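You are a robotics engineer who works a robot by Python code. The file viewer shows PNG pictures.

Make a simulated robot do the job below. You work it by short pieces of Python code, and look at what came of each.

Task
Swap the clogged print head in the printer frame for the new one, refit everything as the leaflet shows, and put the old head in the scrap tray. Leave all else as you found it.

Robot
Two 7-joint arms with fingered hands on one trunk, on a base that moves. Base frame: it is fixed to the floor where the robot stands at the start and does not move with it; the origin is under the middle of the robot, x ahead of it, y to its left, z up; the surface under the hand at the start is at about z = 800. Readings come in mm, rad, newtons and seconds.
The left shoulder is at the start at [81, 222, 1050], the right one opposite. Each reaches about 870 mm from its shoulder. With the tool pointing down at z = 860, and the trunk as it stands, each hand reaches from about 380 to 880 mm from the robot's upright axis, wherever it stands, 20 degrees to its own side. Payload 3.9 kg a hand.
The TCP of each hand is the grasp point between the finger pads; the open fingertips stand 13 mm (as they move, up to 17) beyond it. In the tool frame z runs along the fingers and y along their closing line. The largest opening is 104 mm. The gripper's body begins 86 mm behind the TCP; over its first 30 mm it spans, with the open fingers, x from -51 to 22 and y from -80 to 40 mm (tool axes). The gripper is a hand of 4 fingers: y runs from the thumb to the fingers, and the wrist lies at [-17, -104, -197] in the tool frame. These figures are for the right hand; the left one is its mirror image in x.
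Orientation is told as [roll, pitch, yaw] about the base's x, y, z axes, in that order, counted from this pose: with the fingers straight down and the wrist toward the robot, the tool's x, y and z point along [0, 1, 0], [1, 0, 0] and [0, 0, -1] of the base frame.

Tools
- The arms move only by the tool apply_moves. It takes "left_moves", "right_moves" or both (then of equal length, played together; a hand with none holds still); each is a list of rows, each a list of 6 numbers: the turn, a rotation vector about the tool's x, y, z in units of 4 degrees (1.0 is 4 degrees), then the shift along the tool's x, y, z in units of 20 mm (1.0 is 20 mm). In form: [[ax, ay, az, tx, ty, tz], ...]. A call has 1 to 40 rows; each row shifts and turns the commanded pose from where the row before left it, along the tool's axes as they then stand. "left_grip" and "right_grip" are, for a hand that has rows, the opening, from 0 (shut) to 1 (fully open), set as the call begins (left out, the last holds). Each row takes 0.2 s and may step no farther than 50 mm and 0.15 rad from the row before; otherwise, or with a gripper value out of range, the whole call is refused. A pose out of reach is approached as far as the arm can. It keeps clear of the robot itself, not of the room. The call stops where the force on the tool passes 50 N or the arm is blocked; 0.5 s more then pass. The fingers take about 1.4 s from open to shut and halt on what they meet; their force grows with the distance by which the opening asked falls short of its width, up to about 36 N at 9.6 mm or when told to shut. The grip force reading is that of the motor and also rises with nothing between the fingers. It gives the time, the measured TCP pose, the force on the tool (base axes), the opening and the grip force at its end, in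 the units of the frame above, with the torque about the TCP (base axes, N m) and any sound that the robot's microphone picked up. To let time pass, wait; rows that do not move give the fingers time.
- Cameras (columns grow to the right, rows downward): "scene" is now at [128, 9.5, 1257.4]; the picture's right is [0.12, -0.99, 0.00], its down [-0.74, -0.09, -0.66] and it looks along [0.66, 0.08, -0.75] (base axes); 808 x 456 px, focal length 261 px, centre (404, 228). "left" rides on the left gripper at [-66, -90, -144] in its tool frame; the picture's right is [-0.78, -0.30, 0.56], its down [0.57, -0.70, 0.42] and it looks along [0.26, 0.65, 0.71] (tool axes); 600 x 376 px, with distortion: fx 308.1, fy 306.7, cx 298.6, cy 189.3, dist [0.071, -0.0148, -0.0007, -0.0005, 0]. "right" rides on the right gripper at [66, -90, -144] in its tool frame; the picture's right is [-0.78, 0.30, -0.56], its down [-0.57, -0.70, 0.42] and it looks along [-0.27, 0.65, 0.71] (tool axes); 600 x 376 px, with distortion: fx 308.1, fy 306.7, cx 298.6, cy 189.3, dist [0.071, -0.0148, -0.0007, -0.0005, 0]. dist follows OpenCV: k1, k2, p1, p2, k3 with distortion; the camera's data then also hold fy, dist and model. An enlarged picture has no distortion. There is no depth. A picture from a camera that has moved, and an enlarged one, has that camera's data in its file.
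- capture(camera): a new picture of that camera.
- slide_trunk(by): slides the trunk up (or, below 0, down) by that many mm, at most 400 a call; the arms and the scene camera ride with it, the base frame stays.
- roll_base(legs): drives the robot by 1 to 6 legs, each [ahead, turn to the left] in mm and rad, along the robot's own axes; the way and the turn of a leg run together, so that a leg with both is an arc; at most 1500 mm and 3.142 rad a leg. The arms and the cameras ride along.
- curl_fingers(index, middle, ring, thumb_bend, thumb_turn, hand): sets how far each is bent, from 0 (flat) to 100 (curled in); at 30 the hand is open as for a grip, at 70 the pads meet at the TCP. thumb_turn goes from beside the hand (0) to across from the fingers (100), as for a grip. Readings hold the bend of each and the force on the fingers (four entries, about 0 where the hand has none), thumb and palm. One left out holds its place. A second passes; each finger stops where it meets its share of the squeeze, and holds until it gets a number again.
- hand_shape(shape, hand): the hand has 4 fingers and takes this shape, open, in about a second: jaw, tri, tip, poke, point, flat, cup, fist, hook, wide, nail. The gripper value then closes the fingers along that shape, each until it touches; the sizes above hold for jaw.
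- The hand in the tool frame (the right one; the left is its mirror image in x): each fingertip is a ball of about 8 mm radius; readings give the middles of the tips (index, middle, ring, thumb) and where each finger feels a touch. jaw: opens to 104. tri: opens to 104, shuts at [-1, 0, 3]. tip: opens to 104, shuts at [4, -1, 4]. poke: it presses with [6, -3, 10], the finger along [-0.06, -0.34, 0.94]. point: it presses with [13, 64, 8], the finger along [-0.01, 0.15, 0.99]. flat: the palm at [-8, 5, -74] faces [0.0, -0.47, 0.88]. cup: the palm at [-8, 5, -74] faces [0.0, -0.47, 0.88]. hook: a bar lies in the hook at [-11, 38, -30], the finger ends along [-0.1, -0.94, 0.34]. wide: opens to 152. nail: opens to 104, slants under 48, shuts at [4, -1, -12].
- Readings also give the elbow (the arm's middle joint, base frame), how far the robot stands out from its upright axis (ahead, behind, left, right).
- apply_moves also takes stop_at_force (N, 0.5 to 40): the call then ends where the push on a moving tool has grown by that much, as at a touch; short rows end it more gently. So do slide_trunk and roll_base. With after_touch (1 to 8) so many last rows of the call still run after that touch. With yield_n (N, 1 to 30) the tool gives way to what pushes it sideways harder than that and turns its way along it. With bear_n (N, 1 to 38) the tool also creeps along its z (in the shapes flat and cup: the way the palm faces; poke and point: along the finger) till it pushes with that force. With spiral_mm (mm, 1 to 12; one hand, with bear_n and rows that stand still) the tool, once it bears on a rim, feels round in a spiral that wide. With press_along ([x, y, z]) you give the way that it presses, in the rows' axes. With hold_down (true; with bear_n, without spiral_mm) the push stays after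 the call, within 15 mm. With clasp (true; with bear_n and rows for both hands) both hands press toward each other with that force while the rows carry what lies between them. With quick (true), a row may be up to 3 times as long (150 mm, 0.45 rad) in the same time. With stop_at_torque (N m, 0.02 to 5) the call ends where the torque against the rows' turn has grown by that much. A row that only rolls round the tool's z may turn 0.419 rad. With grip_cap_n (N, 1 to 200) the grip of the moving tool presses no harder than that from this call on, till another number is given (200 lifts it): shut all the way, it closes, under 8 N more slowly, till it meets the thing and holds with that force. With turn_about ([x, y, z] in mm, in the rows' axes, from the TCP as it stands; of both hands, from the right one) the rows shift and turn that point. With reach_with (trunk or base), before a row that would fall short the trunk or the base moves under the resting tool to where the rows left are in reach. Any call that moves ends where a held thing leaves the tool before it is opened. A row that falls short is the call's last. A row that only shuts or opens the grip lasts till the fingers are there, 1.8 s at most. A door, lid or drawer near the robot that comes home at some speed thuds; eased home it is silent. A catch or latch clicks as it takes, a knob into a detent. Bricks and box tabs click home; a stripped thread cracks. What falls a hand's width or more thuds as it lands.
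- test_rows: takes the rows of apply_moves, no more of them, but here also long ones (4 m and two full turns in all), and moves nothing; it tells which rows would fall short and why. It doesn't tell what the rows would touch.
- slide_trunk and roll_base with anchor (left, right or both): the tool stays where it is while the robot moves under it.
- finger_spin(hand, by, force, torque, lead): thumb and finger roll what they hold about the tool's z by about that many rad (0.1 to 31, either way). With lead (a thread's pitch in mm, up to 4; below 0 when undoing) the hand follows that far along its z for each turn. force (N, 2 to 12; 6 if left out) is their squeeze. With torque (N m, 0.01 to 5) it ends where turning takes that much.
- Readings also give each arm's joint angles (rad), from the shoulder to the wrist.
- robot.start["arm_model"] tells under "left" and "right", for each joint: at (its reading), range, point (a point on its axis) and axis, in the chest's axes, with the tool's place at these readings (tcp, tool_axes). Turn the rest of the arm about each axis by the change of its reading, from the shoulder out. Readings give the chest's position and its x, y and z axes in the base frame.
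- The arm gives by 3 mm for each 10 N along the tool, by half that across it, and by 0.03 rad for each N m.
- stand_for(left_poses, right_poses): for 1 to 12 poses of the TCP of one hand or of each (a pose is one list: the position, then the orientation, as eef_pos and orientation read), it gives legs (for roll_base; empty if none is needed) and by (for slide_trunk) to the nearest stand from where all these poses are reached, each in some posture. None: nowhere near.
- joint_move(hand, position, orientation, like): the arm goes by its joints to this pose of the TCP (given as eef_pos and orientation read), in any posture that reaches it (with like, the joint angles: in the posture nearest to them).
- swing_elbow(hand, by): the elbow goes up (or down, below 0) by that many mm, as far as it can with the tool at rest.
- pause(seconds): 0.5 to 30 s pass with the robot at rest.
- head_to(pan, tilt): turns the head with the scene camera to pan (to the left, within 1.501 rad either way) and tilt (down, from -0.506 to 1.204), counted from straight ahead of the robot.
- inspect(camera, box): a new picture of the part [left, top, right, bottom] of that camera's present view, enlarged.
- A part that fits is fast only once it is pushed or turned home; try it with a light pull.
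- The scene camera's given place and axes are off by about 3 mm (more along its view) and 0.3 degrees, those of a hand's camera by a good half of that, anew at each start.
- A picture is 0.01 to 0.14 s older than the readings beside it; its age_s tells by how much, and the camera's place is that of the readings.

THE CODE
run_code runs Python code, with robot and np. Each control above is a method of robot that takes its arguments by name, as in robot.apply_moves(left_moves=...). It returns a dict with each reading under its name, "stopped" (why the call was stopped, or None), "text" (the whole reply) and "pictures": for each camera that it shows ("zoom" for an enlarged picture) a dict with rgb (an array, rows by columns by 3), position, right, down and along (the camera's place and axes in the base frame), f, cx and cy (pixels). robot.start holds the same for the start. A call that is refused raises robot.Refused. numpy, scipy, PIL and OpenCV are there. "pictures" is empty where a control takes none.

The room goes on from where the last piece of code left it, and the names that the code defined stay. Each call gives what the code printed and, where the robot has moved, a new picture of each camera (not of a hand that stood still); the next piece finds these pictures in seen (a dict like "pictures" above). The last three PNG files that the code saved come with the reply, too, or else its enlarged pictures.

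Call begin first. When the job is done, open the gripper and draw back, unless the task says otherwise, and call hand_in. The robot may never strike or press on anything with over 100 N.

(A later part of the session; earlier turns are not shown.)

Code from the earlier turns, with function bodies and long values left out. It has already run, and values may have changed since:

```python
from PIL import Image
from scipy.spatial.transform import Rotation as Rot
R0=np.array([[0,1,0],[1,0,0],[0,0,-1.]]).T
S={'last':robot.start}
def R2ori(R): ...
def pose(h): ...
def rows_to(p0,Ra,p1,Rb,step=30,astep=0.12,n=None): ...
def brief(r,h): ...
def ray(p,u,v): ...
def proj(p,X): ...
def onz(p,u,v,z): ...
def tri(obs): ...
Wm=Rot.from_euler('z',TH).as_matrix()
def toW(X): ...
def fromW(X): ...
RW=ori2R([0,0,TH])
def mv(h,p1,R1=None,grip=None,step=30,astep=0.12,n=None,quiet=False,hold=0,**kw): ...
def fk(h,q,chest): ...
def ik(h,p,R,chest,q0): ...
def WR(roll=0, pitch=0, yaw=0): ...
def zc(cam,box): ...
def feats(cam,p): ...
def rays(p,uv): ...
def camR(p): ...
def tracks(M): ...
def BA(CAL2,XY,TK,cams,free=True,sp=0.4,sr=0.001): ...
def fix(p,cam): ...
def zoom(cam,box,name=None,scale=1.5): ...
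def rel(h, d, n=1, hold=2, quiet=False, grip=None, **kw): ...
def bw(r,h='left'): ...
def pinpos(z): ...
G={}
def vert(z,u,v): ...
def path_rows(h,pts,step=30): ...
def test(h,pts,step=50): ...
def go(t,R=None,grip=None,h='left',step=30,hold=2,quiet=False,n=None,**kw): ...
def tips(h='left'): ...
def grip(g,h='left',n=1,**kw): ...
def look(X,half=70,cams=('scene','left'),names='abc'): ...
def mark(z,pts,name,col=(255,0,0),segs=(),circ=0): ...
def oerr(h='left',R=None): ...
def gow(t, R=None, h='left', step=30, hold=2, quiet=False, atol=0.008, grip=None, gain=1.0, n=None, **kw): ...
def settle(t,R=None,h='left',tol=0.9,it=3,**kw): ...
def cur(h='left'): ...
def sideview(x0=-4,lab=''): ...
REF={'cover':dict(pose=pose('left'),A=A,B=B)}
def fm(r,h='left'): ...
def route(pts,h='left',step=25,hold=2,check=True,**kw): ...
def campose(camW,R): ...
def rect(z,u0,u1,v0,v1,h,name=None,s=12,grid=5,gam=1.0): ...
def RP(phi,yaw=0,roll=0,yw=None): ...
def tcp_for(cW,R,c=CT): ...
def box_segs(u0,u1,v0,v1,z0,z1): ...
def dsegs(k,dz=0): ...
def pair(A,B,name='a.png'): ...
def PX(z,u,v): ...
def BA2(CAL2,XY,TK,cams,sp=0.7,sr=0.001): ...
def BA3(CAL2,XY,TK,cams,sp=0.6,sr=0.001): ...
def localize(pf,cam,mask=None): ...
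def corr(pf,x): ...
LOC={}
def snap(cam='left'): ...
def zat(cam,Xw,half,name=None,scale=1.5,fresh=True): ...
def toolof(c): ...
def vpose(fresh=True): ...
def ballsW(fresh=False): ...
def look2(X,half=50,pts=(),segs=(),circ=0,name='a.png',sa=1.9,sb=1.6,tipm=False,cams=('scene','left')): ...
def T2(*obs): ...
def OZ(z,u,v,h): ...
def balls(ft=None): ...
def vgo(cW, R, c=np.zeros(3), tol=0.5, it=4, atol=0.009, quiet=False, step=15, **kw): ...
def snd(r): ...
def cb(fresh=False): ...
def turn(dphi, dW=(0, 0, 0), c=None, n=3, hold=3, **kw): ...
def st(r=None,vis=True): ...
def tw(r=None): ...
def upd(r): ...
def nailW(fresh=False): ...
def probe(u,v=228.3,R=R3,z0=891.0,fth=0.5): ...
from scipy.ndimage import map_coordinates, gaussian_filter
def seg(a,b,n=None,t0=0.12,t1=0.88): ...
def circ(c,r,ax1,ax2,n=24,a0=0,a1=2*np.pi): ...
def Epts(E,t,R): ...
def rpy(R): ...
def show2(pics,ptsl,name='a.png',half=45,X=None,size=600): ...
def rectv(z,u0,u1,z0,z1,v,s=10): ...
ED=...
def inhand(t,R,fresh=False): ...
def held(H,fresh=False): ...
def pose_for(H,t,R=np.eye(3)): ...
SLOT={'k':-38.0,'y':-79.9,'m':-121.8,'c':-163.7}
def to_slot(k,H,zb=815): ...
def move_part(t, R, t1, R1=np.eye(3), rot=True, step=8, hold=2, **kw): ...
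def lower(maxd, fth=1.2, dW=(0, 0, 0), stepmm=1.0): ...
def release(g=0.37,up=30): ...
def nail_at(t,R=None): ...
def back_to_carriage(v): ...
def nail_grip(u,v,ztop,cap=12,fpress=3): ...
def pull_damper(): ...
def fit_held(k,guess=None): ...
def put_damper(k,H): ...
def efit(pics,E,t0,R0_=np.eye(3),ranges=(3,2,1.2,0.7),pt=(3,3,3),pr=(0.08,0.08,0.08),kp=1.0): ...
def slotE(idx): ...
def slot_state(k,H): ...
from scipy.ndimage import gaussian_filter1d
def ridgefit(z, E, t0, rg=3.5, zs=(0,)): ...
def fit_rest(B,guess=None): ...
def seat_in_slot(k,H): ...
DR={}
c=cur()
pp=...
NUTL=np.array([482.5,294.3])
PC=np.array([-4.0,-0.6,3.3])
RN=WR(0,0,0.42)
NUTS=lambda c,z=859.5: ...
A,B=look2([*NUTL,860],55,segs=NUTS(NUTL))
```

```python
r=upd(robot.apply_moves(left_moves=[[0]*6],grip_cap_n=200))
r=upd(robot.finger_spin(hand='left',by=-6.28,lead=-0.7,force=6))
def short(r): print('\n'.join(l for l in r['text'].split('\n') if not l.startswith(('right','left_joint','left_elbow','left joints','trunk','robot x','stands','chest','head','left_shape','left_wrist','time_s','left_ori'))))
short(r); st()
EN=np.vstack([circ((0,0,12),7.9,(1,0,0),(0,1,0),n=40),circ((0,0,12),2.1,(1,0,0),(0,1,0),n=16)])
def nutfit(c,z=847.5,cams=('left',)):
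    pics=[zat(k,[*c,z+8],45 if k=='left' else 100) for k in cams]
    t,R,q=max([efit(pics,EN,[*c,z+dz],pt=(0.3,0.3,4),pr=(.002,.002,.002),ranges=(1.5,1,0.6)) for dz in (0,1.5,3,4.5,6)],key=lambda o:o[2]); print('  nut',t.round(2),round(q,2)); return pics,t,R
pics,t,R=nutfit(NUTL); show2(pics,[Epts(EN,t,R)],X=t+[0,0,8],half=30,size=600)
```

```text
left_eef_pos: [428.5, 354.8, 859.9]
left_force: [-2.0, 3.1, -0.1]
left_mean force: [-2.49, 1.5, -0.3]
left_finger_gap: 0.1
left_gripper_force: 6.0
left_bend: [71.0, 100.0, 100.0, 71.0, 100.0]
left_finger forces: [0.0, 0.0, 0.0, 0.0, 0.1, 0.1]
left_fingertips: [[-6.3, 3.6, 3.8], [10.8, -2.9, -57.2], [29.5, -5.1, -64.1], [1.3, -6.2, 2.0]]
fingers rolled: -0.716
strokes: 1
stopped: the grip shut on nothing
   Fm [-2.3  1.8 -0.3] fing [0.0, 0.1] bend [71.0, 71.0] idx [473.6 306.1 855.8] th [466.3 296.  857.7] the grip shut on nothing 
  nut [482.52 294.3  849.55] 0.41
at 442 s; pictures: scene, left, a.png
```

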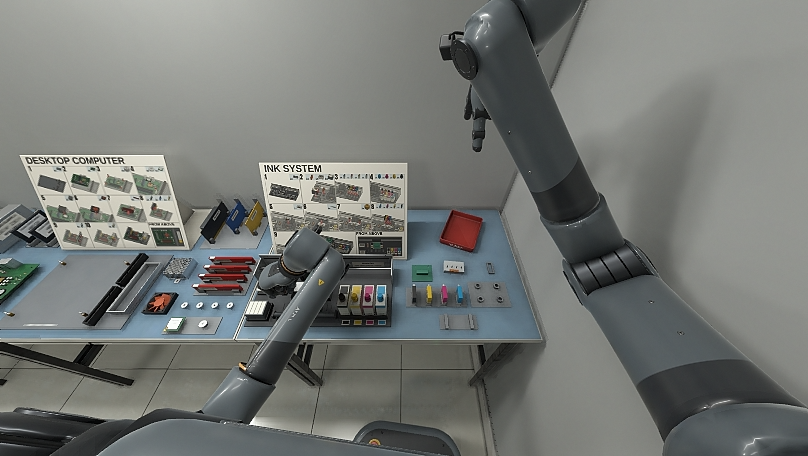

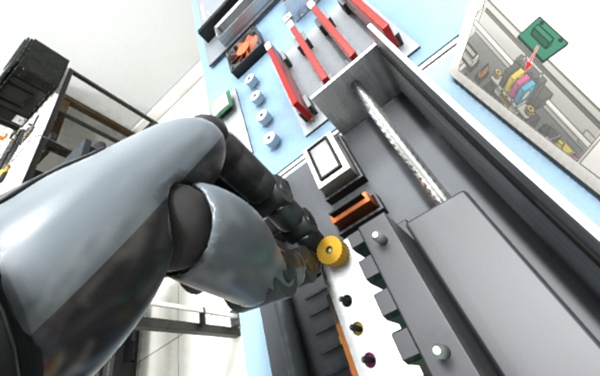

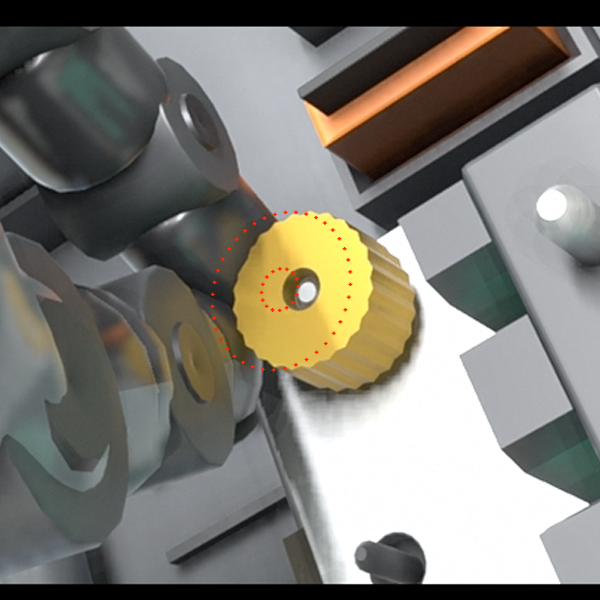

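```python
bw(S['last']); print(S['last']['left_joint angles'],S['last']['left_shape'],S['last']['left_wrist_torque'])
r=upd(robot.pause(seconds=0.6)); st(vis=False); print(r.get('left_touch'))
r=rel('left',[-2,1,4],n=2,hold=3,stop_at_force=5); st(vis=False)
r=rel('left',[0,0,25],n=5,hold=3,stop_at_force=5); st(vis=False)
```

```text
l t442.1 W [467.6 301.4 859.9] o(mrad) [  27.   -4. 1605.] F [-1.6  3.3 -0.1] gap 0.1 gF 6.0 the grip shut on nothing  
[-0.016, 0.29, -0.267, 1.801, -0.339, -1.977, 1.859] tip [0.04, 0.02, 0.03]
   Fm [-3.6  4.2 -0.5] fing [9.2, 0.0] bend [76.0, 78.0]  
[[-9.4, -8.6, -4.1], None, None, None]
l t443.5 W [465.3 303.  860.3] o(mrad) [  26.   -4. 1605.] F [-6.4  2.7  0.7] gap 2.5 gF 36.2 stopped in row 2 (left hand): the force on the tool changed by as much as was asked; the commanded pose now lies on the row's line, as far along as the tool got  
   Fm [-6.4  2.7  0.7] fing [8.4, 0.1] bend [76.0, 85.0] stopped in row 2 (left hand): the force on the tool changed by as much as was asked; the commanded pose now lies on the row's line, as far along as the tool got 
l t445.6 W [467.3 301.  886.1] o(mrad) [  25.   -3. 1603.] F [-0.9  0.1 -0.6] gap 1.2 gF 35.2   
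   Fm [0.1 0.1 0. ] fing [0.0, 0.1] bend [77.0, 82.0]
at 446 s; pictures: scene, left
```

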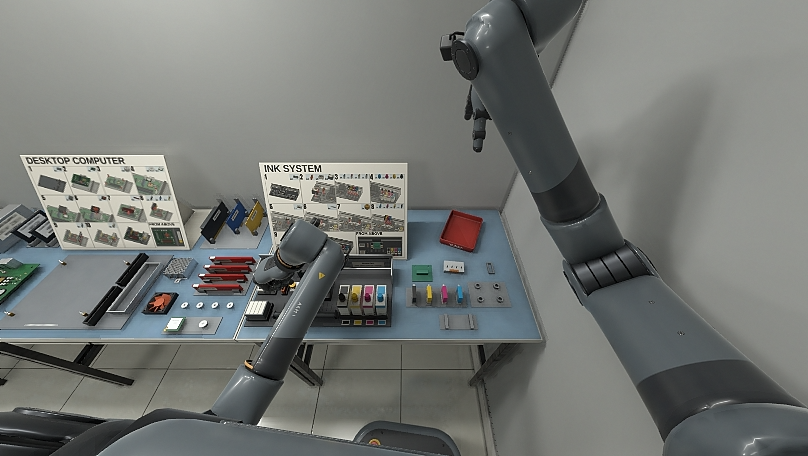

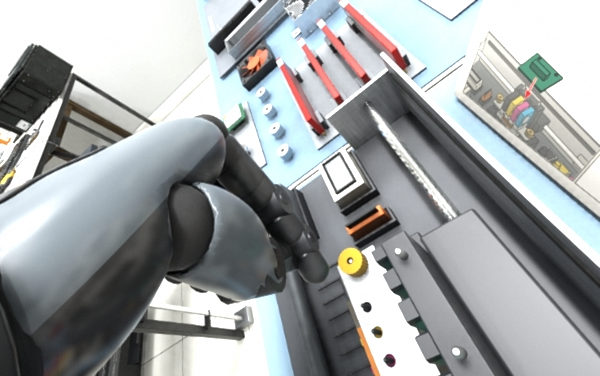

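```python
upd(robot.hand_shape(shape='tip',hand='left')); grip(0.22,n=3)
RN=WR(0,0,0.38)
route([(tcp_for([*NUTL,915],pose('left')[1],PC),pose('left')[1]),(tcp_for([*NUTL,915],RN,PC),RN),(tcp_for([*NUTL,885],RN,PC),RN)])
A=zat('scene',[482,260,850],100); B=zat('left',[485,262,850],80)
EP=np.vstack([seg((-14,-52,0),(-14,52,0),n=40,t0=.03,t1=.97),seg((14,-35,0),(14,35,0),n=30),seg((-14,-52,0),(14,-52,0),n=8,t0=0.03,t1=.3),seg((-14,52,0),(14,52,0),n=8,t0=0.03,t1=.3)]+[circ((-6,14*i-21,0),3.05,(1,0,0),(0,1,0),n=14) for i in range(4)])
t,R,q=efit([B],EP,[482.7,249.5,847.6],pr=(.003,.003,.02),pt=(2,2,0.5)); print('plate',t,rpy(R),q,LOC['left']['n'])
pics,tn,Rn=nutfit(NUTL)
show2([B],[np.vstack([Epts(EP,t,R),Epts(EN,tn,Rn)])],X=[485,272,850],half=62,size=800)
```

```text
l t448.6 W [467.4 300.9 886. ] o(mrad) [  25.   -3. 1603.] F [ 0.4 -0.1 -0.7] gap 23.4 gF 0.1   
l t452.1 W [481.8 298.  888.2] o(mrad) [  4.  -3. 378.] F [-0.1 -0.4  0.6] gap 23.4 gF 0.1   
  elbow [-1.4, 339.2, 1024.0] [-0.319, 0.435, -0.14, 2.149, -0.066, -1.272, 0.782]
plate [482.97 249.81 847.59] [0. 0. 1.] 0.9154929577464789 141
  nut [482.52 294.27 848.95] 0.91
at 452 s; pictures: scene, left, a.png
```

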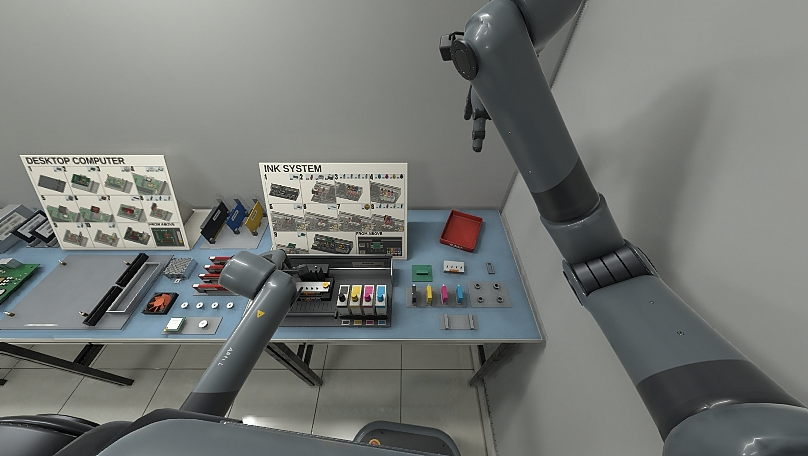

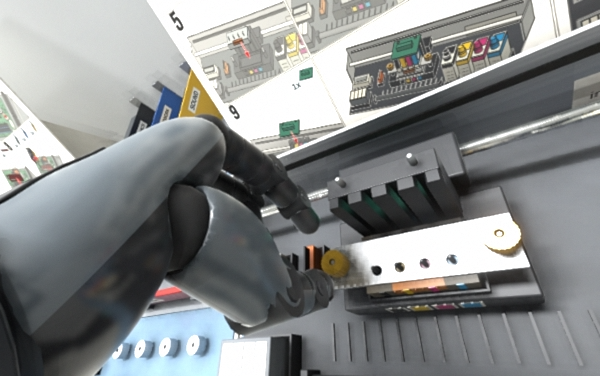

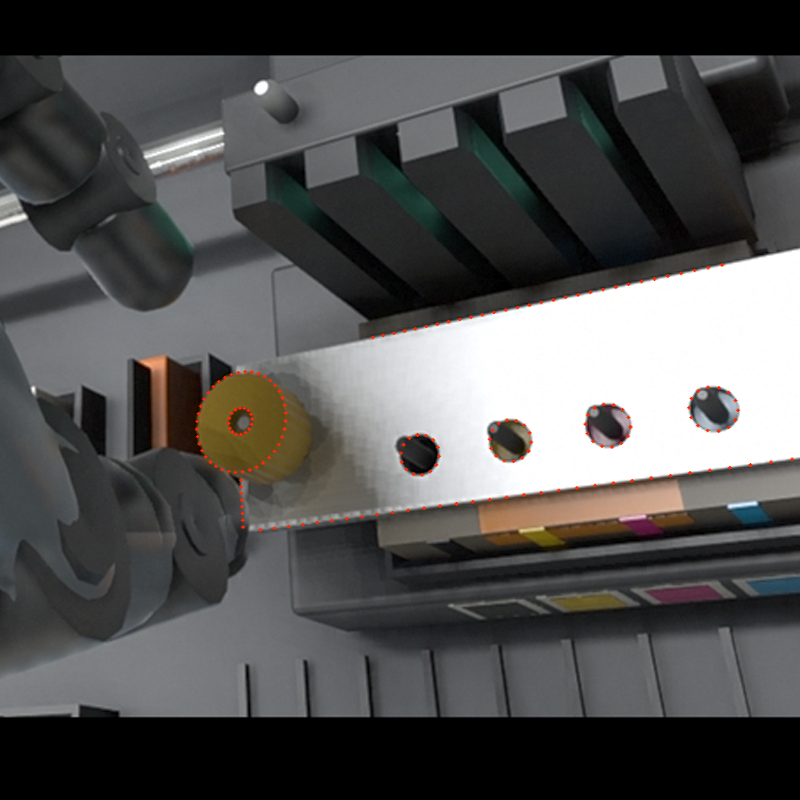

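```python
NUTL=np.array([482.8,294.6]); NUTR=np.array([482.9,204.9])
vgo([*NUTL,861.3],RN,PC,it=3,stop_at_force=3); st()
r=grip(0.0,n=3,grip_cap_n=12); st(); tw(); print(r['left_fingertips'])
def spin(a,n=None,dz=0,hold=2,c=None,**kw):
    # turn about the vertical through the pinch; a>0 is anticlockwise from above
    n=n or max(1,int(np.ceil(abs(a)/0.14)))
    return upd(robot.apply_moves(left_moves=[[0,0,-a/n/np.radians(4),0,0,-dz/n/20]]*n+[[0]*6]*hold,turn_about=list(PC if c is None else c),**kw))
def yawW(): return Rot.from_matrix(Wm.T@pose('left')[1]@R0.T).as_euler('xyz')[2]
for i in range(4):
    r=spin(0.25,n=3,hold=3,stop_at_force=6); print('yaw %.2f'%yawW(),'Tz',r['left_wrist_torque'],r['left_finger_gap'],end=''); st(); tw()
    if r['stopped']: break
pics,tn,Rn=nutfit(NUTL); show2(pics,[Epts(EN,tn,Rn)],X=tn+[0,0,8],half=30,size=500)
```

```text
vgo it 3 err [-0.6  -0.6   0.38] ang [-5.  3.  2.] n 80 F [-0.5  0.4 -0.4]
   Fm [ 0.4 -0.1 -0.2] fing [0.1, 0.1] bend [62.0, 61.0] idx [502.1 298.9 859.9] th [462.8 291.3 861.4]  
l t457.1 W [482.6 298.5 864.4] o(mrad) [  2.  -4. 378.] F [-0.2 -0.4  0.2] gap 12.3 gF 11.9   
   Fm [-0.5 -0.6  0.2] fing [9.8, 10.5] bend [67.0, 65.0] idx [496.7 295.4 860.9] th [470.3 293.6 862. ]  
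     touch [(0, array([491. , 295.9, 860.4]), 'ang 5', 'side 0.4'), (3, array([475.2, 294.2, 860.6]), 'ang 16', 'side 0.6')]
[[-8.3, 12.1, 3.7], [11.2, -2.2, -54.9], [30.5, -5.8, -63.6], [-0.2, -13.1, 2.5]]
yaw 0.63 Tz [-0.02, -0.03, 0.01] 12.1   Fm [ 0.3 -0.7  1.2] fing [9.7, 9.3] bend [68.0, 66.0] idx [495.  298.  860.7] th [470.6 292.5 863.5]  
     touch [(0, array([491.1, 296.7, 860.4]), 'ang 5', 'side -1.3'), (3, array([475.1, 294.6, 861.7]), 'ang 22', 'side 2.1')]
yaw 0.71 Tz [0.0, -0.03, 0.01] 10.5   Fm [1.3 1.5 2.4] fing [9.2, 6.4] bend [71.0, 67.0] idx [490.  297.7 866.4] th [477.  294.3 867.7] stopped in row 3 (left hand): the force on the tool changed by as much as was asked; the commanded pose now lies on the row's line, as far along as the tool got 
     touch [(0, array([489.3, 298.8, 859.2]), 'ang 84', 'side 1.1'), (3, array([478.7, 291.3, 859.6]), 'ang 78', 'side -3.0')]
  nut [482.82 294.6  848.04] 0.48
at 460 s; pictures: scene, left, a.png
```

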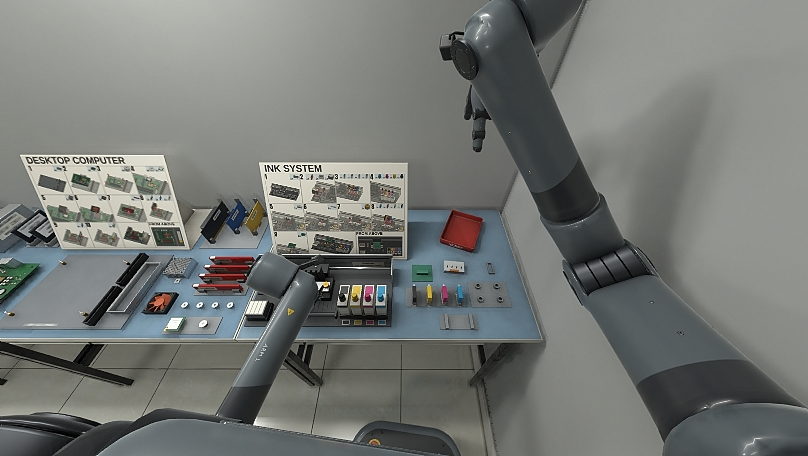

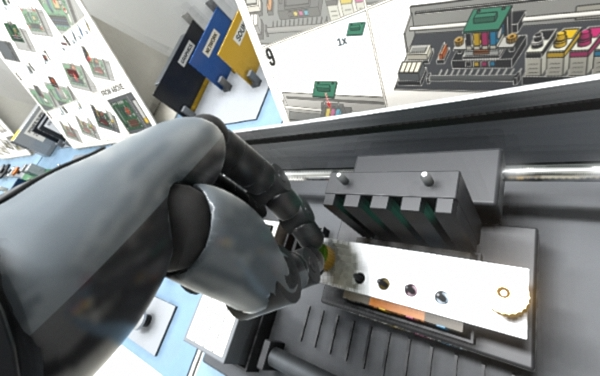

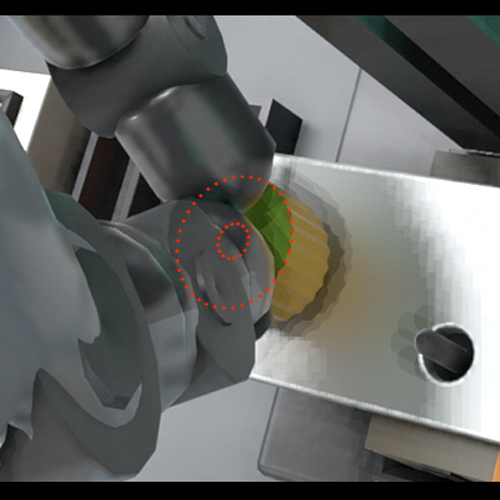

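```python
def nuth(c,Rv=None,show=True):
    # height of the nut: from the offset between its top and the stud's tip, and from the edge fit
    B=zat('left',[*c,858],32); best=max([efit([B],EN,[*c,847.5+dz],pt=(0.25,0.25,4),pr=(.002,.002,.002),ranges=(1.2,0.8,0.5)) for dz in np.arange(0,14,1.2)],key=lambda o:o[2]); t,R,q=best
    B2=zat('left',[483,249.8+0.6*(c[1]-249.8),850],60,fresh=False); tp,Rp,qp=efit([B2],EP,[482.9,249.8,847.6],pr=(.002,.002,.01),pt=(2,2,0.15),ranges=(2,1,0.6))
    cc=tp+Rp@[0,np.sign(c[1]-249.8)*44.85,0]; t,R,q=efit([B],EN,[cc[0],cc[1],t[2]],pt=(0.05,0.05,4),pr=(.002,.002,.002),ranges=(1.2,0.8,0.5))
    print('  nut lift %.2f q %.2f plate'%(t[2]-tp[2],q),tp.round(1),round(qp,2))
    if show: show2([B],[Epts(EN,t,R)],X=t+[0,0,8],half=18,size=400)
    return t[2]-tp[2]
grip(0.2,n=3); r=rel('left',[0,0,8],n=2,hold=1,quiet=True)
route([(tcp_for([*NUTL,880],RN,PC),RN)])
h0=nuth(NUTL)
r=grip(0.0,n=3,grip_cap_n=3); print(r['left_fingertips'])
```

```text
l t461.0 W [481.  297.8 867.1] o(mrad) [ -4.  -6. 711.] F [-0.8 -0.2  0.1] gap 20.5 gF 0.1   
l t463.1 W [481.2 298.2 882.5] o(mrad) [  0.   3. 385.] F [ 0.2 -0.3 -0.3] gap 20.5 gF 0.1   
  elbow [2.3, 331.0, 1025.2] [-0.318, 0.405, -0.133, 2.136, -0.079, -1.269, 0.766]
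  nut lift 0.30 q 0.88 plate [482.9 249.8 847.6] 0.79
l t464.8 W [481.1 298.4 882.2] o(mrad) [  0.   3. 385.] F [-0.4 -0.2  0.6] gap 0.0 gF 2.7   
[[-7.0, 3.6, 3.8], [11.1, -2.8, -46.8], [30.5, -6.8, -54.7], [1.0, -7.7, 3.4]]
at 465 s; pictures: scene, left, a.png
```

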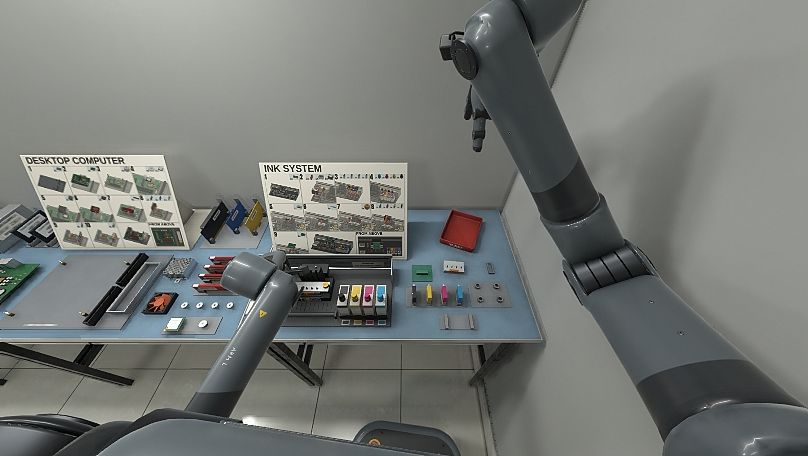

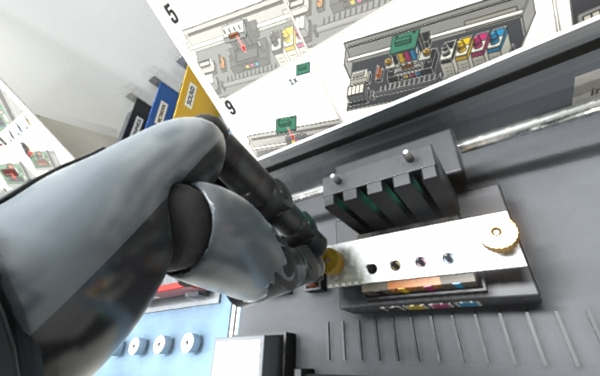

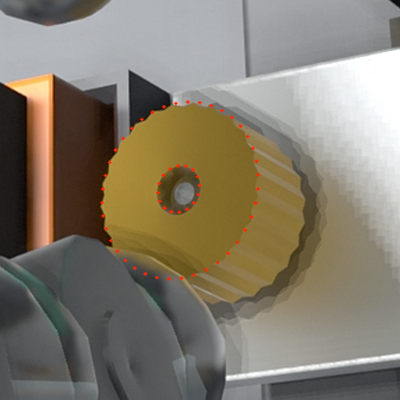

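```python
r=grip(0.06,n=3,grip_cap_n=12); print(r['left_fingertips'])
PC2=np.array([-3.6,-0.7,3.3])
vgo([*NUTL,872],RN,PC2,it=3)
def touch_down(f=3.5,maxd=12,stepmm=0.8):
    tot=0
    while tot<maxd:
        r=rel('left',[0,0,-stepmm],hold=2,quiet=True); tot+=stepmm
        if fm(r)[2]>f: break
    return r,tot
r,tot=touch_down(); print(tot,end=''); st(); tw()
def rim_stroke(a,up=5,c=None,dz=0):
    r=spin(a,hold=3,c=PC2 if c is None else c,dz=dz); f=fm(r); s='  F %s T %.2f fing %s'%(f.round(1),r['left_wrist_torque'][2],[r['left_finger forces'][k] for k in (0,4)])+' '+str(snd(r) or '')+str(r['stopped'] or '')
    n=int(np.ceil(abs(a)/0.14))
    r2=upd(robot.apply_moves(left_moves=[[0,0,0,0,0,-up/20]]+[[0]*6]+[[0,0,a/n/np.radians(4),0,0,0]]*n+[[0]*6],turn_about=list(PC2 if c is None else c)))
    r2=upd(robot.apply_moves(left_moves=[[0,0,0,0,0,up/40]]*2+[[0]*6]*3)); print(s,'| down',fm(r2).round(1)); return r,r2
for i in range(5):
    r,r2=rim_stroke(1.2)
    if r['stopped'] or np.abs(fm(r)[:2]).max()>5: break
st(); tw()
rel('left',[0,0,6],hold=1,quiet=True); grip(0.2,n=2); rel('left',[0,0,8],hold=2,quiet=True)
h1=nuth(NUTL)
```

```text
l t468.4 W [481.1 298.4 882.2] o(mrad) [  0.   3. 385.] F [ 0.8 -0.4 -1.1] gap 4.9 gF 0.0   
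[[-7.8, 10.0, 4.4], [10.8, -2.1, -45.5], [29.9, -7.1, -53.5], [-0.1, -11.7, 3.1]]
vgo it 3 err [-0.37  0.29  0.24] ang [ 2. -2. -6.] n 85 F [-0.7 -0.3  0.6]
7.199999999999999   Fm [ 0.6 -0.3  4.3] fing [3.7, 1.7] bend [71.0, 68.0] idx [492.4 294.1 868.2] th [475.1 294.9 868.9]  
     touch [(0, array([491.3, 293.4, 861.1]), 'ang 82', 'side -0.6'), (3, array([476.1, 294.4, 861.2]), 'ang 83', 'side -0.5')]
  F [-0.5  0.7 -0.2] T 0.00 fing [0.0, 0.0] stopped in row 9 (left hand): the held thing left the tool; the commanded pose is now the measured one | down [0.  0.3 0.8]
   Fm [0.  0.3 0.8] fing [0.0, 0.9] bend [67.0, 67.0] idx [497.2 292.7 867.5] th [473.8 295.2 868.2]  
     touch [(3, array([474.8, 295.2, 861.3]), 'ang 82', 'side -0.0')]
l t485.5 W [485.1 297.3 877.1] o(mrad) [  3. -10. 186.] F [-0.8 -0.3 -0.2] gap 19.6 gF 0.1   
  nut lift 0.28 q 0.79 plate [482.9 249.9 847.6] 0.81
at 486 s; pictures: scene, left, a.png
```

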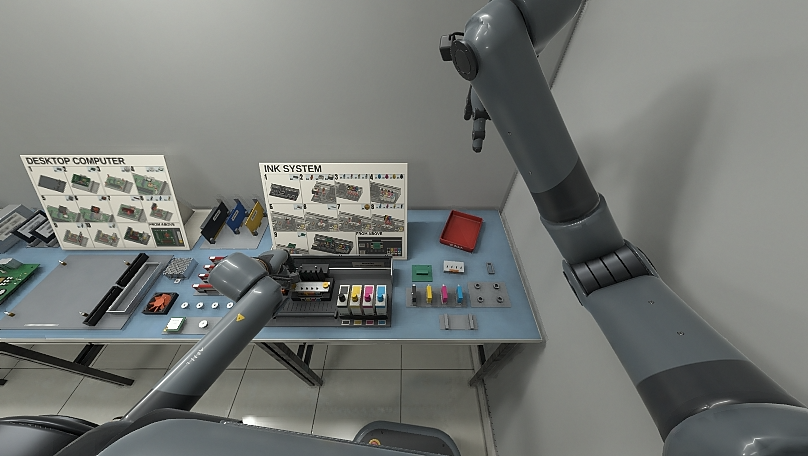

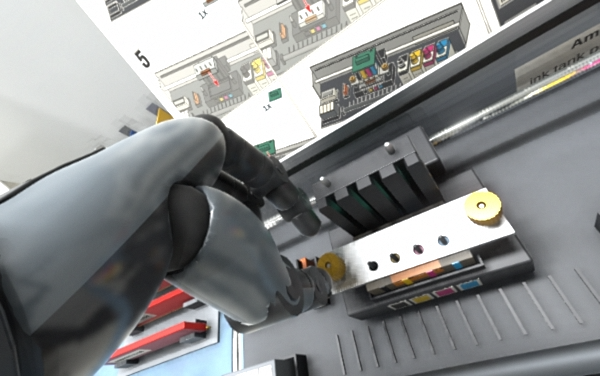

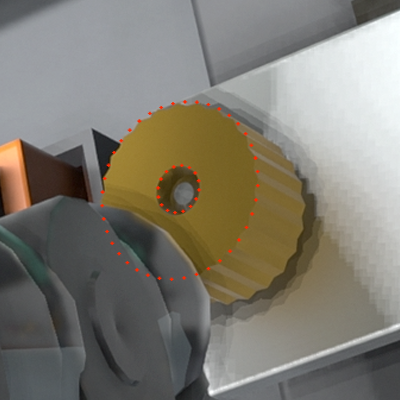

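```python
def torque(n=3):
    T=[];F=[]
    for i in range(n):
        r=upd(robot.pause(seconds=0.5)); T.append(toW(r['left_wrist_torque'])); F.append(fm(r))
    T=np.mean(T,0);F=np.mean(F,0); p,R=pose('left'); d=toW(R@PC)/1000
    return (T-np.cross(d,F))[2],F
grip(0.25,n=2); RN=WR(0,0,0.33)
vgo([*NUTL,872],RN,PC,it=2); vgo([*NUTL,856.2],RN,PC,it=3,stop_at_force=3); st()
r=grip(0.0,n=3,grip_cap_n=20); st(); tw(); print(torque())
for i in range(5):
    r=spin(0.07,n=1,hold=1); T,F=torque(2); print('yaw %.2f T %.3f'%(yawW(),T),r['left_finger_gap'],snd(r),end=''); st(); tw()
    if r['stopped'] or np.abs(F).max()>6: break
```

```text
l t487.0 W [483.9 297.8 885.7] o(mrad) [  3. -10. 186.] F [ 0.4 -0.2  0.1] gap 24.8 gF 0.0   
vgo it 2 err [-0.   -0.11 -0.7 ] ang [-2. -5.  4.] n 111 F [ 0.3  0.2 -0.5]
vgo it 2 err [-0.09  0.11  0.13] ang [-2. -5.  3.] n 71 F [ 0.1  0.4 -0.8]
   Fm [ 0.2 -0.1  0.3] fing [0.0, 0.0] bend [60.0, 60.0] idx [504.4 295.9 854.9] th [461.9 292.1 855.8]  
l t492.8 W [483.  298.2 859.9] o(mrad) [  3.  -1. 326.] F [2.5 1.  2.4] gap 12.1 gF 20.0   
   Fm [1.3 0.1 1.2] fing [20.1, 15.4] bend [66.0, 65.0] idx [496.7 295.1 856.1] th [470.8 297.7 857.5]  
     touch [(0, array([497. , 299.4, 849.1]), 'ang 88', 'side 4.3'), (3, array([475.6, 295. , 857.5]), 'ang -0', 'side -2.7')]
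(np.float64(-0.15031152382010354), array([2.38, 1.15, 2.43]))
yaw 0.39 T -0.226 10.5 []   Fm [ 3.2 -0.5  3.4] fing [26.5, 18.4] bend [66.0, 65.0] idx [496.7 295.6 856. ] th [469.8 294.5 857.8]  
     touch [(0, array([496.1, 300.1, 847.8]), 'ang 86', 'side 4.5'), (3, array([475.3, 295.1, 858.1]), 'ang -3', 'side 0.5')]
yaw 0.46 T -0.041 10.0 []   Fm [ 5.2 -2.8  2.6] fing [23.5, 15.3] bend [66.0, 65.0] idx [499.  295.9 856.8] th [470.5 291.1 857.8]  
     touch [(0, array([496.4, 299.6, 848.2]), 'ang 73', 'side 3.6'), (3, array([475. , 292.7, 856.7]), 'ang 14', 'side 1.6')]
yaw 0.53 T -0.159 9.9 []   Fm [ 5.7 -4.2  1.4] fing [23.3, 16.5] bend [66.0, 65.0] idx [499.  296.3 856.8] th [470.4 292.  858.6]  
     touch [(0, array([497.7, 299.4, 847.7]), 'ang 82', 'side 3.2'), (3, array([472.5, 291.6, 854.8]), 'ang 61', 'side -0.4')]
yaw 0.60 T -0.243 9.8 []   Fm [ 7.1 -6.6  0.7] fing [23.9, 17.1] bend [66.0, 65.0] idx [499.  296.3 855.6] th [470.5 290.9 858.8]  
     touch [(0, array([497. , 300.3, 847.9]), 'ang 75', 'side 4.0'), (3, array([472.7, 289.9, 853.7]), 'ang 67', 'side -1.0')]
at 501 s; pictures: scene, left
```

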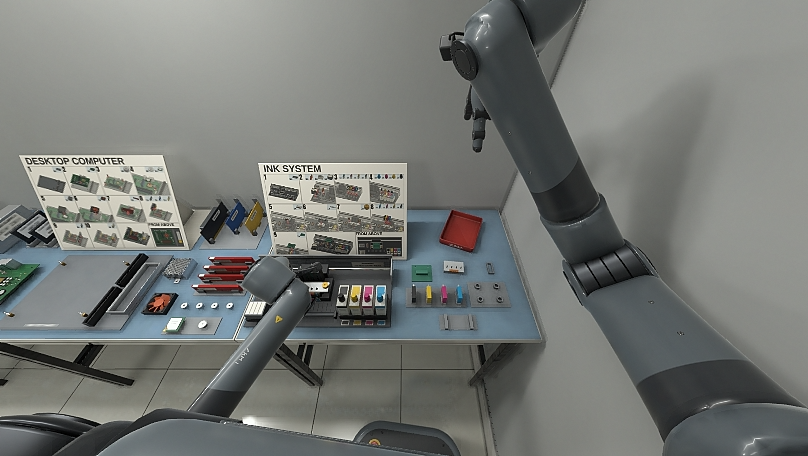

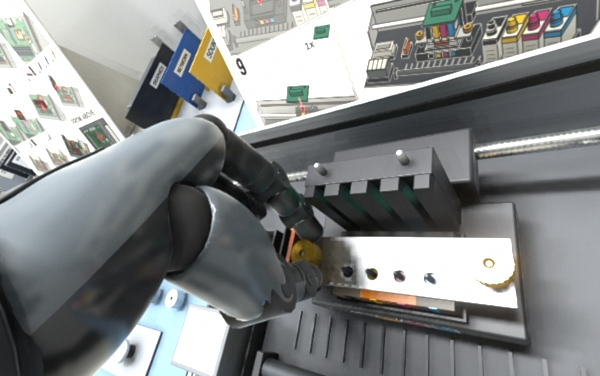

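```python
r=spin(-0.2,n=2,hold=1); grip(0.24,n=3); rel('left',[0,0,24],n=4,hold=1,quiet=True)
RN=WR(0,0,0.38); route([(tcp_for([*NUTL,885],RN,PC),RN)])
h=nuth(NUTL); im1=np.array(Image.open('a.png'))
route([(tcp_for([*NUTL,915],RN,PC),RN),(tcp_for([*NUTR,915],RN,PC),RN),(tcp_for([*NUTR,890],RN,PC),RN)])
h=nuth(NUTR); im2=np.array(Image.open('a.png')); Image.fromarray(np.hstack([im1,im2])).save('a.png')
```

```text
l t503.9 W [482.8 295.9 860.7] o(mrad) [  6.  -9. 408.] F [-0.1 -0.4  0.5] gap 25.2 gF 0.1   
l t505.7 W [481.8 298.9 888.9] o(mrad) [  2.   2. 378.] F [-0.1  0.2 -1. ] gap 25.2 gF 0.1   
  elbow [3.5, 376.2, 1047.7] [-0.325, 0.592, -0.194, 2.164, -0.005, -1.264, 0.92]
  nut lift 0.44 q 0.95 plate [482.7 249.9 847.6] 0.85
l t507.6 W [481.5 207.6 892.8] o(mrad) [ -2.  -7. 379.] F [ 0.2  0.6 -0.7] gap 25.2 gF 0.0   
  elbow [33.2, 351.1, 1028.2] [-0.206, 0.499, -0.422, 2.161, -0.197, -1.407, 1.049]
  nut lift -0.30 q 0.96 plate [482.8 249.7 847.6] 0.32
at 508 s; pictures: scene, left, a.png
```

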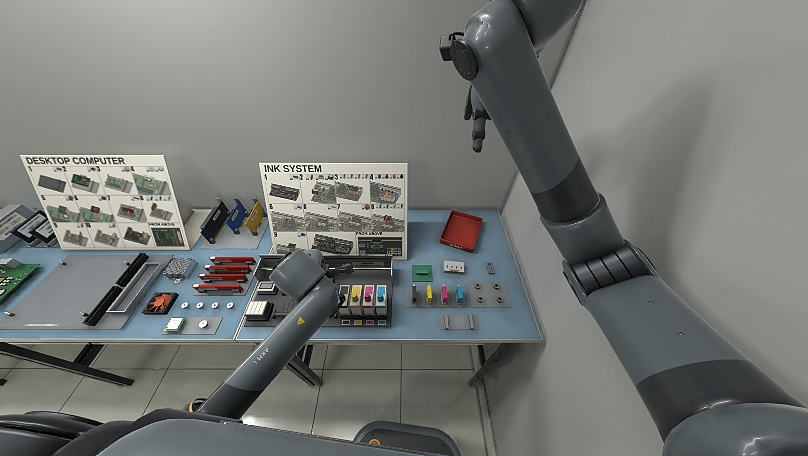

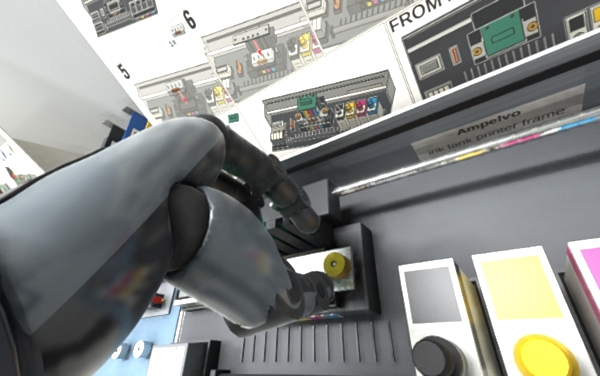

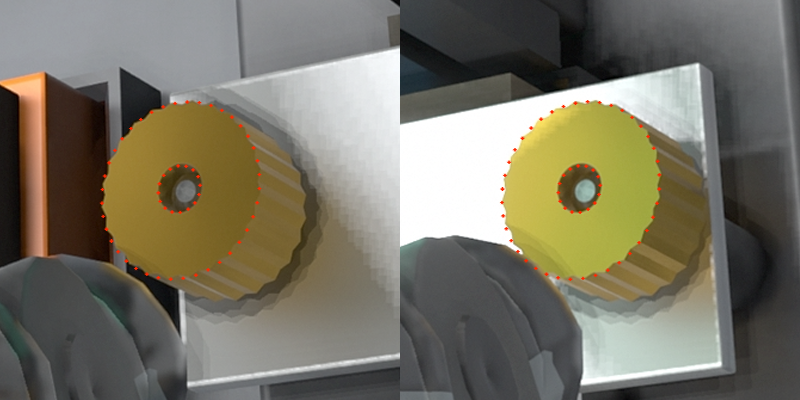

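```python
def knurl(B,t,N=None):
    # phase of the teeth on the top's outline, in the work frame
    a=np.linspace(0,2*np.pi,720,endpoint=False); rr=np.arange(6.8,9.2,0.05); A_,R_=np.meshgrid(a,rr,indexing='ij')
    uv=proj(B,fromW(np.c_[t[0]+(R_*np.cos(A_)).ravel(),t[1]+(R_*np.sin(A_)).ravel(),np.full(A_.size,t[2]+12)]))
    im=np.asarray(B['rgb'],float); P=np.stack([map_coordinates(im[...,c],[uv[:,1],uv[:,0]],order=1) for c in range(3)],-1).reshape(len(a),len(rr),3)
    ins=P[:,2:6].mean(1); out=P[:,-6:].mean(1); d=ins-out; w=np.linalg.norm(d,axis=1)
    fr=np.clip(((P-out[:,None])*d[:,None]).sum(2)/(w[:,None]**2+1e-6),0,1); r=rr[0]+fr.sum(1)*0.05
    r=r-gaussian_filter1d(r,16,mode='wrap'); ww=np.clip(w/40,0,1)*(np.abs(r)<0.5)
    sp={n:(ww*r*np.exp(-1j*n*a)).sum()/ww.sum() for n in range(14,40)}; n=N or max(sp,key=lambda k:abs(sp[k]))
    return n,(-np.angle(sp[n])/n)%(2*np.pi/n),abs(sp[n])
def nutstate(c,z0=None):
    B=zat('left',[*c,858 if z0 is None else z0+11],30); zs=np.arange(0,14,1.2) if z0 is None else [z0-847.5+d for d in (-1,0,1)]
    t,R,q=max([efit([B],EN,[*c,847.5+dz],pt=(0.4,0.4,4),pr=(.002,.002,.002),ranges=(1.2,0.8,0.5)) for dz in zs],key=lambda o:o[2])
    t,R,q=efit([B],EN,t,pt=(2,2,0.01),pr=(.001,.001,.001),ranges=(0.8,0.5)); k=knurl(B,t); print('  nut',t.round(2),'q %.2f'%q,'teeth',k[0],'phase %.3f amp %.2f'%k[1:]); return B,t,k
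route([(tcp_for([*NUTR,915],RN,PC),RN),(tcp_for([*NUTL,915],RN,PC),RN),(tcp_for([*NUTL,878],RN,PC),RN)])
B,t,k0=nutstate(NUTL,847.6)
def RNp(psi,phi=0.07): return Wm@Rot.from_euler('z',psi).as_matrix()@Rot.from_euler('y',-phi).as_matrix()@R0
def spinv(a,n=None,dz=0,hold=2,c=None,**kw):
    # turn about the true vertical through the tool point c
    p,R=pose('left'); c=PC if c is None else c; ax=R.T@[0,0,1.]; n=n or max(1,int(np.ceil(abs(a)/0.13)))
    return upd(robot.apply_moves(left_moves=[list(ax*a/n/np.radians(4))+list(ax*dz/n/20)]*n+[[0]*6]*hold,turn_about=list(c),**kw))
vgo([*NUTL,858.4],RNp(0.27),PC,it=4,stop_at_force=3); st()
r=grip(0.0,n=3,grip_cap_n=14); st(); tw(); print(torque())
for i in range(3):
    r=spinv(0.06,n=1,hold=1); T,F=torque(2); print('yaw %.2f T %.3f'%(yawW(),T),r['left_finger_gap'],snd(r),end=''); st(); tw()
    if r['stopped'] or np.abs(F).max()>6: break
grip(0.24,n=3); rel('left',[0,0,18],n=3,hold=2,quiet=True); B,t,k1=nutstate(NUTL,847.6)
```

```text
l t509.7 W [482.5 299.5 880.4] o(mrad) [  2.   2. 378.] F [-0.3  0.7 -0.5] gap 25.2 gF 0.2   
  elbow [0.8, 381.0, 1046.3] [-0.325, 0.588, -0.201, 2.14, -0.014, -1.241, 0.927]
  nut [482.77 294.7  848.11] q 0.98 teeth 24 phase 0.038 amp 0.04
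vgo it 1 err [ 0.22 -0.27 -0.35] ang [-4. -2.  1.] n 83 F [0.7 0.9 0.1]
   Fm [0.4 0.2 0.1] fing [0.0, 0.1] bend [61.0, 60.0] idx [504.7 295.8 860.1] th [462.4 293.2 858.7]  
l t512.9 W [483.  297.8 861.8] o(mrad) [  4. -69. 271.] F [ 0.9 -2.8 -0.2] gap 9.3 gF 13.7   
   Fm [ 0.7 -0.9  0.2] fing [13.7, 12.6] bend [67.0, 66.0] idx [495.6 293.4 858.2] th [468.3 296.5 858.8]  
     touch [(0, array([491.2, 295.4, 858.6]), 'ang -5', 'side 2.0'), (3, array([475.8, 294.6, 858.7]), 'ang 0', 'side -1.9')]
(np.float64(-0.02565421441990754), array([ 0.96, -2.07, -0.04]))
yaw 0.33 T -0.058 9.3 []   Fm [ 1.4 -2.4  0.3] fing [14.7, 12.8] bend [67.0, 65.0] idx [495.7 293.8 858.4] th [469.1 292.8 858.4]  
     touch [(0, array([491.7, 295.3, 858.7]), 'ang -4', 'side 1.5'), (3, array([475.2, 295.3, 857.9]), 'ang 5', 'side 2.5')]
yaw 0.39 T -0.057 9.3 []   Fm [ 2.7 -2.8  0.2] fing [15.0, 11.6] bend [67.0, 65.0] idx [495.6 294.  858.6] th [469.1 291.3 858.7]  
     touch [(0, array([490.8, 295.8, 859.3]), 'ang -8', 'side 1.8'), (3, array([474.7, 294.8, 859. ]), 'ang -3', 'side 3.5')]
yaw 0.45 T -0.009 9.3 []   Fm [ 2.9 -1.4 -0.3] fing [15.9, 12.6] bend [67.0, 65.0] idx [495.7 295.7 858.5] th [468.7 293.  859.1]  
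     touch [(0, array([491.1, 295.7, 858.3]), 'ang 2', 'side 0.0'), (3, array([474.5, 293.6, 857.8]), 'ang 12', 'side 0.7')]
l t520.7 W [481.4 297.1 861.9] o(mrad) [  2. -69. 448.] F [0.4 1.1 0.9] gap 28.0 gF 0.0   
  nut [482.87 294.61 847.9 ] q 0.95 teeth 15 phase 0.309 amp 0.03
at 522 s; pictures: scene, left, 1008_zoom.png, 1033_zoom.png
```

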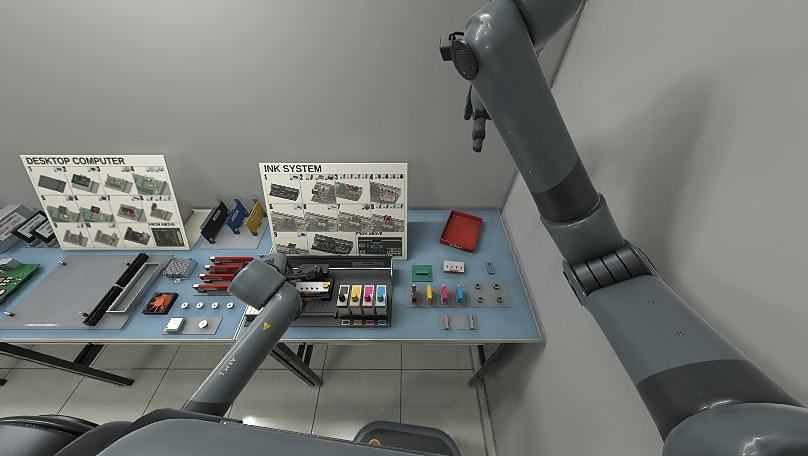

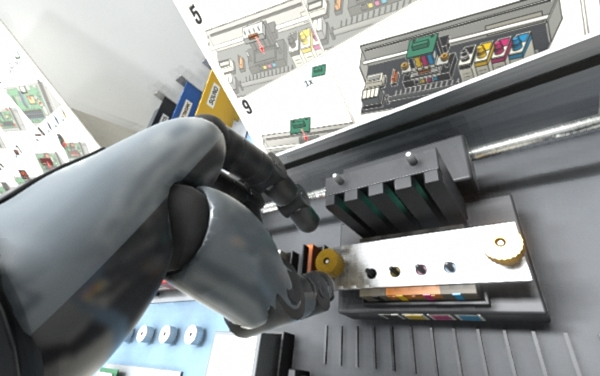

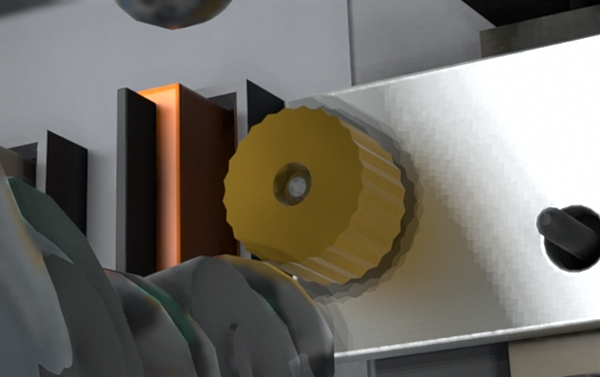

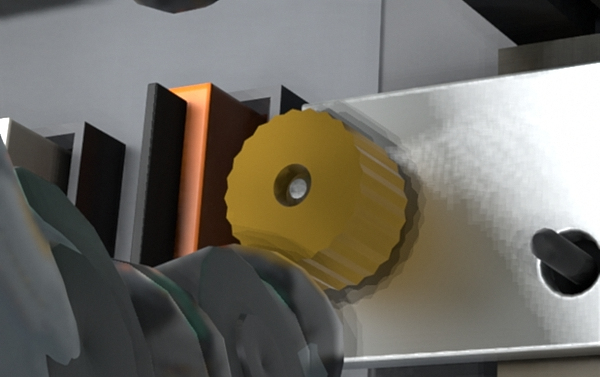

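```python
print(knurl(B,t,24))
def nutrect(B,t): return rect(B,t[0]-13,t[0]+13,t[1]-13,t[1]+13,t[2]+12,s=14,grid=0,gam=0.7)
ims=[nutrect(B,t)]
vgo([*NUTL,858.4],RNp(0.27),PC,it=4,stop_at_force=3)
r=grip(0.0,n=3,grip_cap_n=14); print(torque())
r=spinv(0.13,n=2,hold=2); print(torque(),yawW())
grip(0.24,n=3); rel('left',[0,0,18],n=3,hold=2,quiet=True); B,t,k1=nutstate(NUTL,847.6); print(knurl(B,t,24)); ims.append(nutrect(B,t))
Image.fromarray(np.hstack(ims)).save('a.png')
```

```text
(24, np.float64(0.0472359360961194), np.float64(0.032120905397012935))
vgo it 2 err [ 0.1   0.26 -0.3 ] ang [ 1.  5. -5.] n 99 F [ 0.9 -0.6 -0.4]
l t526.7 W [482.1 298.  861.3] o(mrad) [ -1. -73. 279.] F [ 2.7 -1.5 -0.7] gap 12.9 gF 10.7   
(np.float64(-0.03157074818686215), array([ 1.95, -3.72,  0.2 ]))
(np.float64(-0.03981243854094387), array([ 2.72, -3.27,  0.03])) 0.402
l t533.3 W [482.7 296.5 862.2] o(mrad) [ -2. -66. 406.] F [ 0.1 -0.1  0.1] gap 26.0 gF 0.1   
  nut [482.75 294.68 848.04] q 0.95 teeth 24 phase 0.066 amp 0.04
(24, np.float64(0.06613884909794826), np.float64(0.040127806939419516))
at 535 s; pictures: scene, a.png
```

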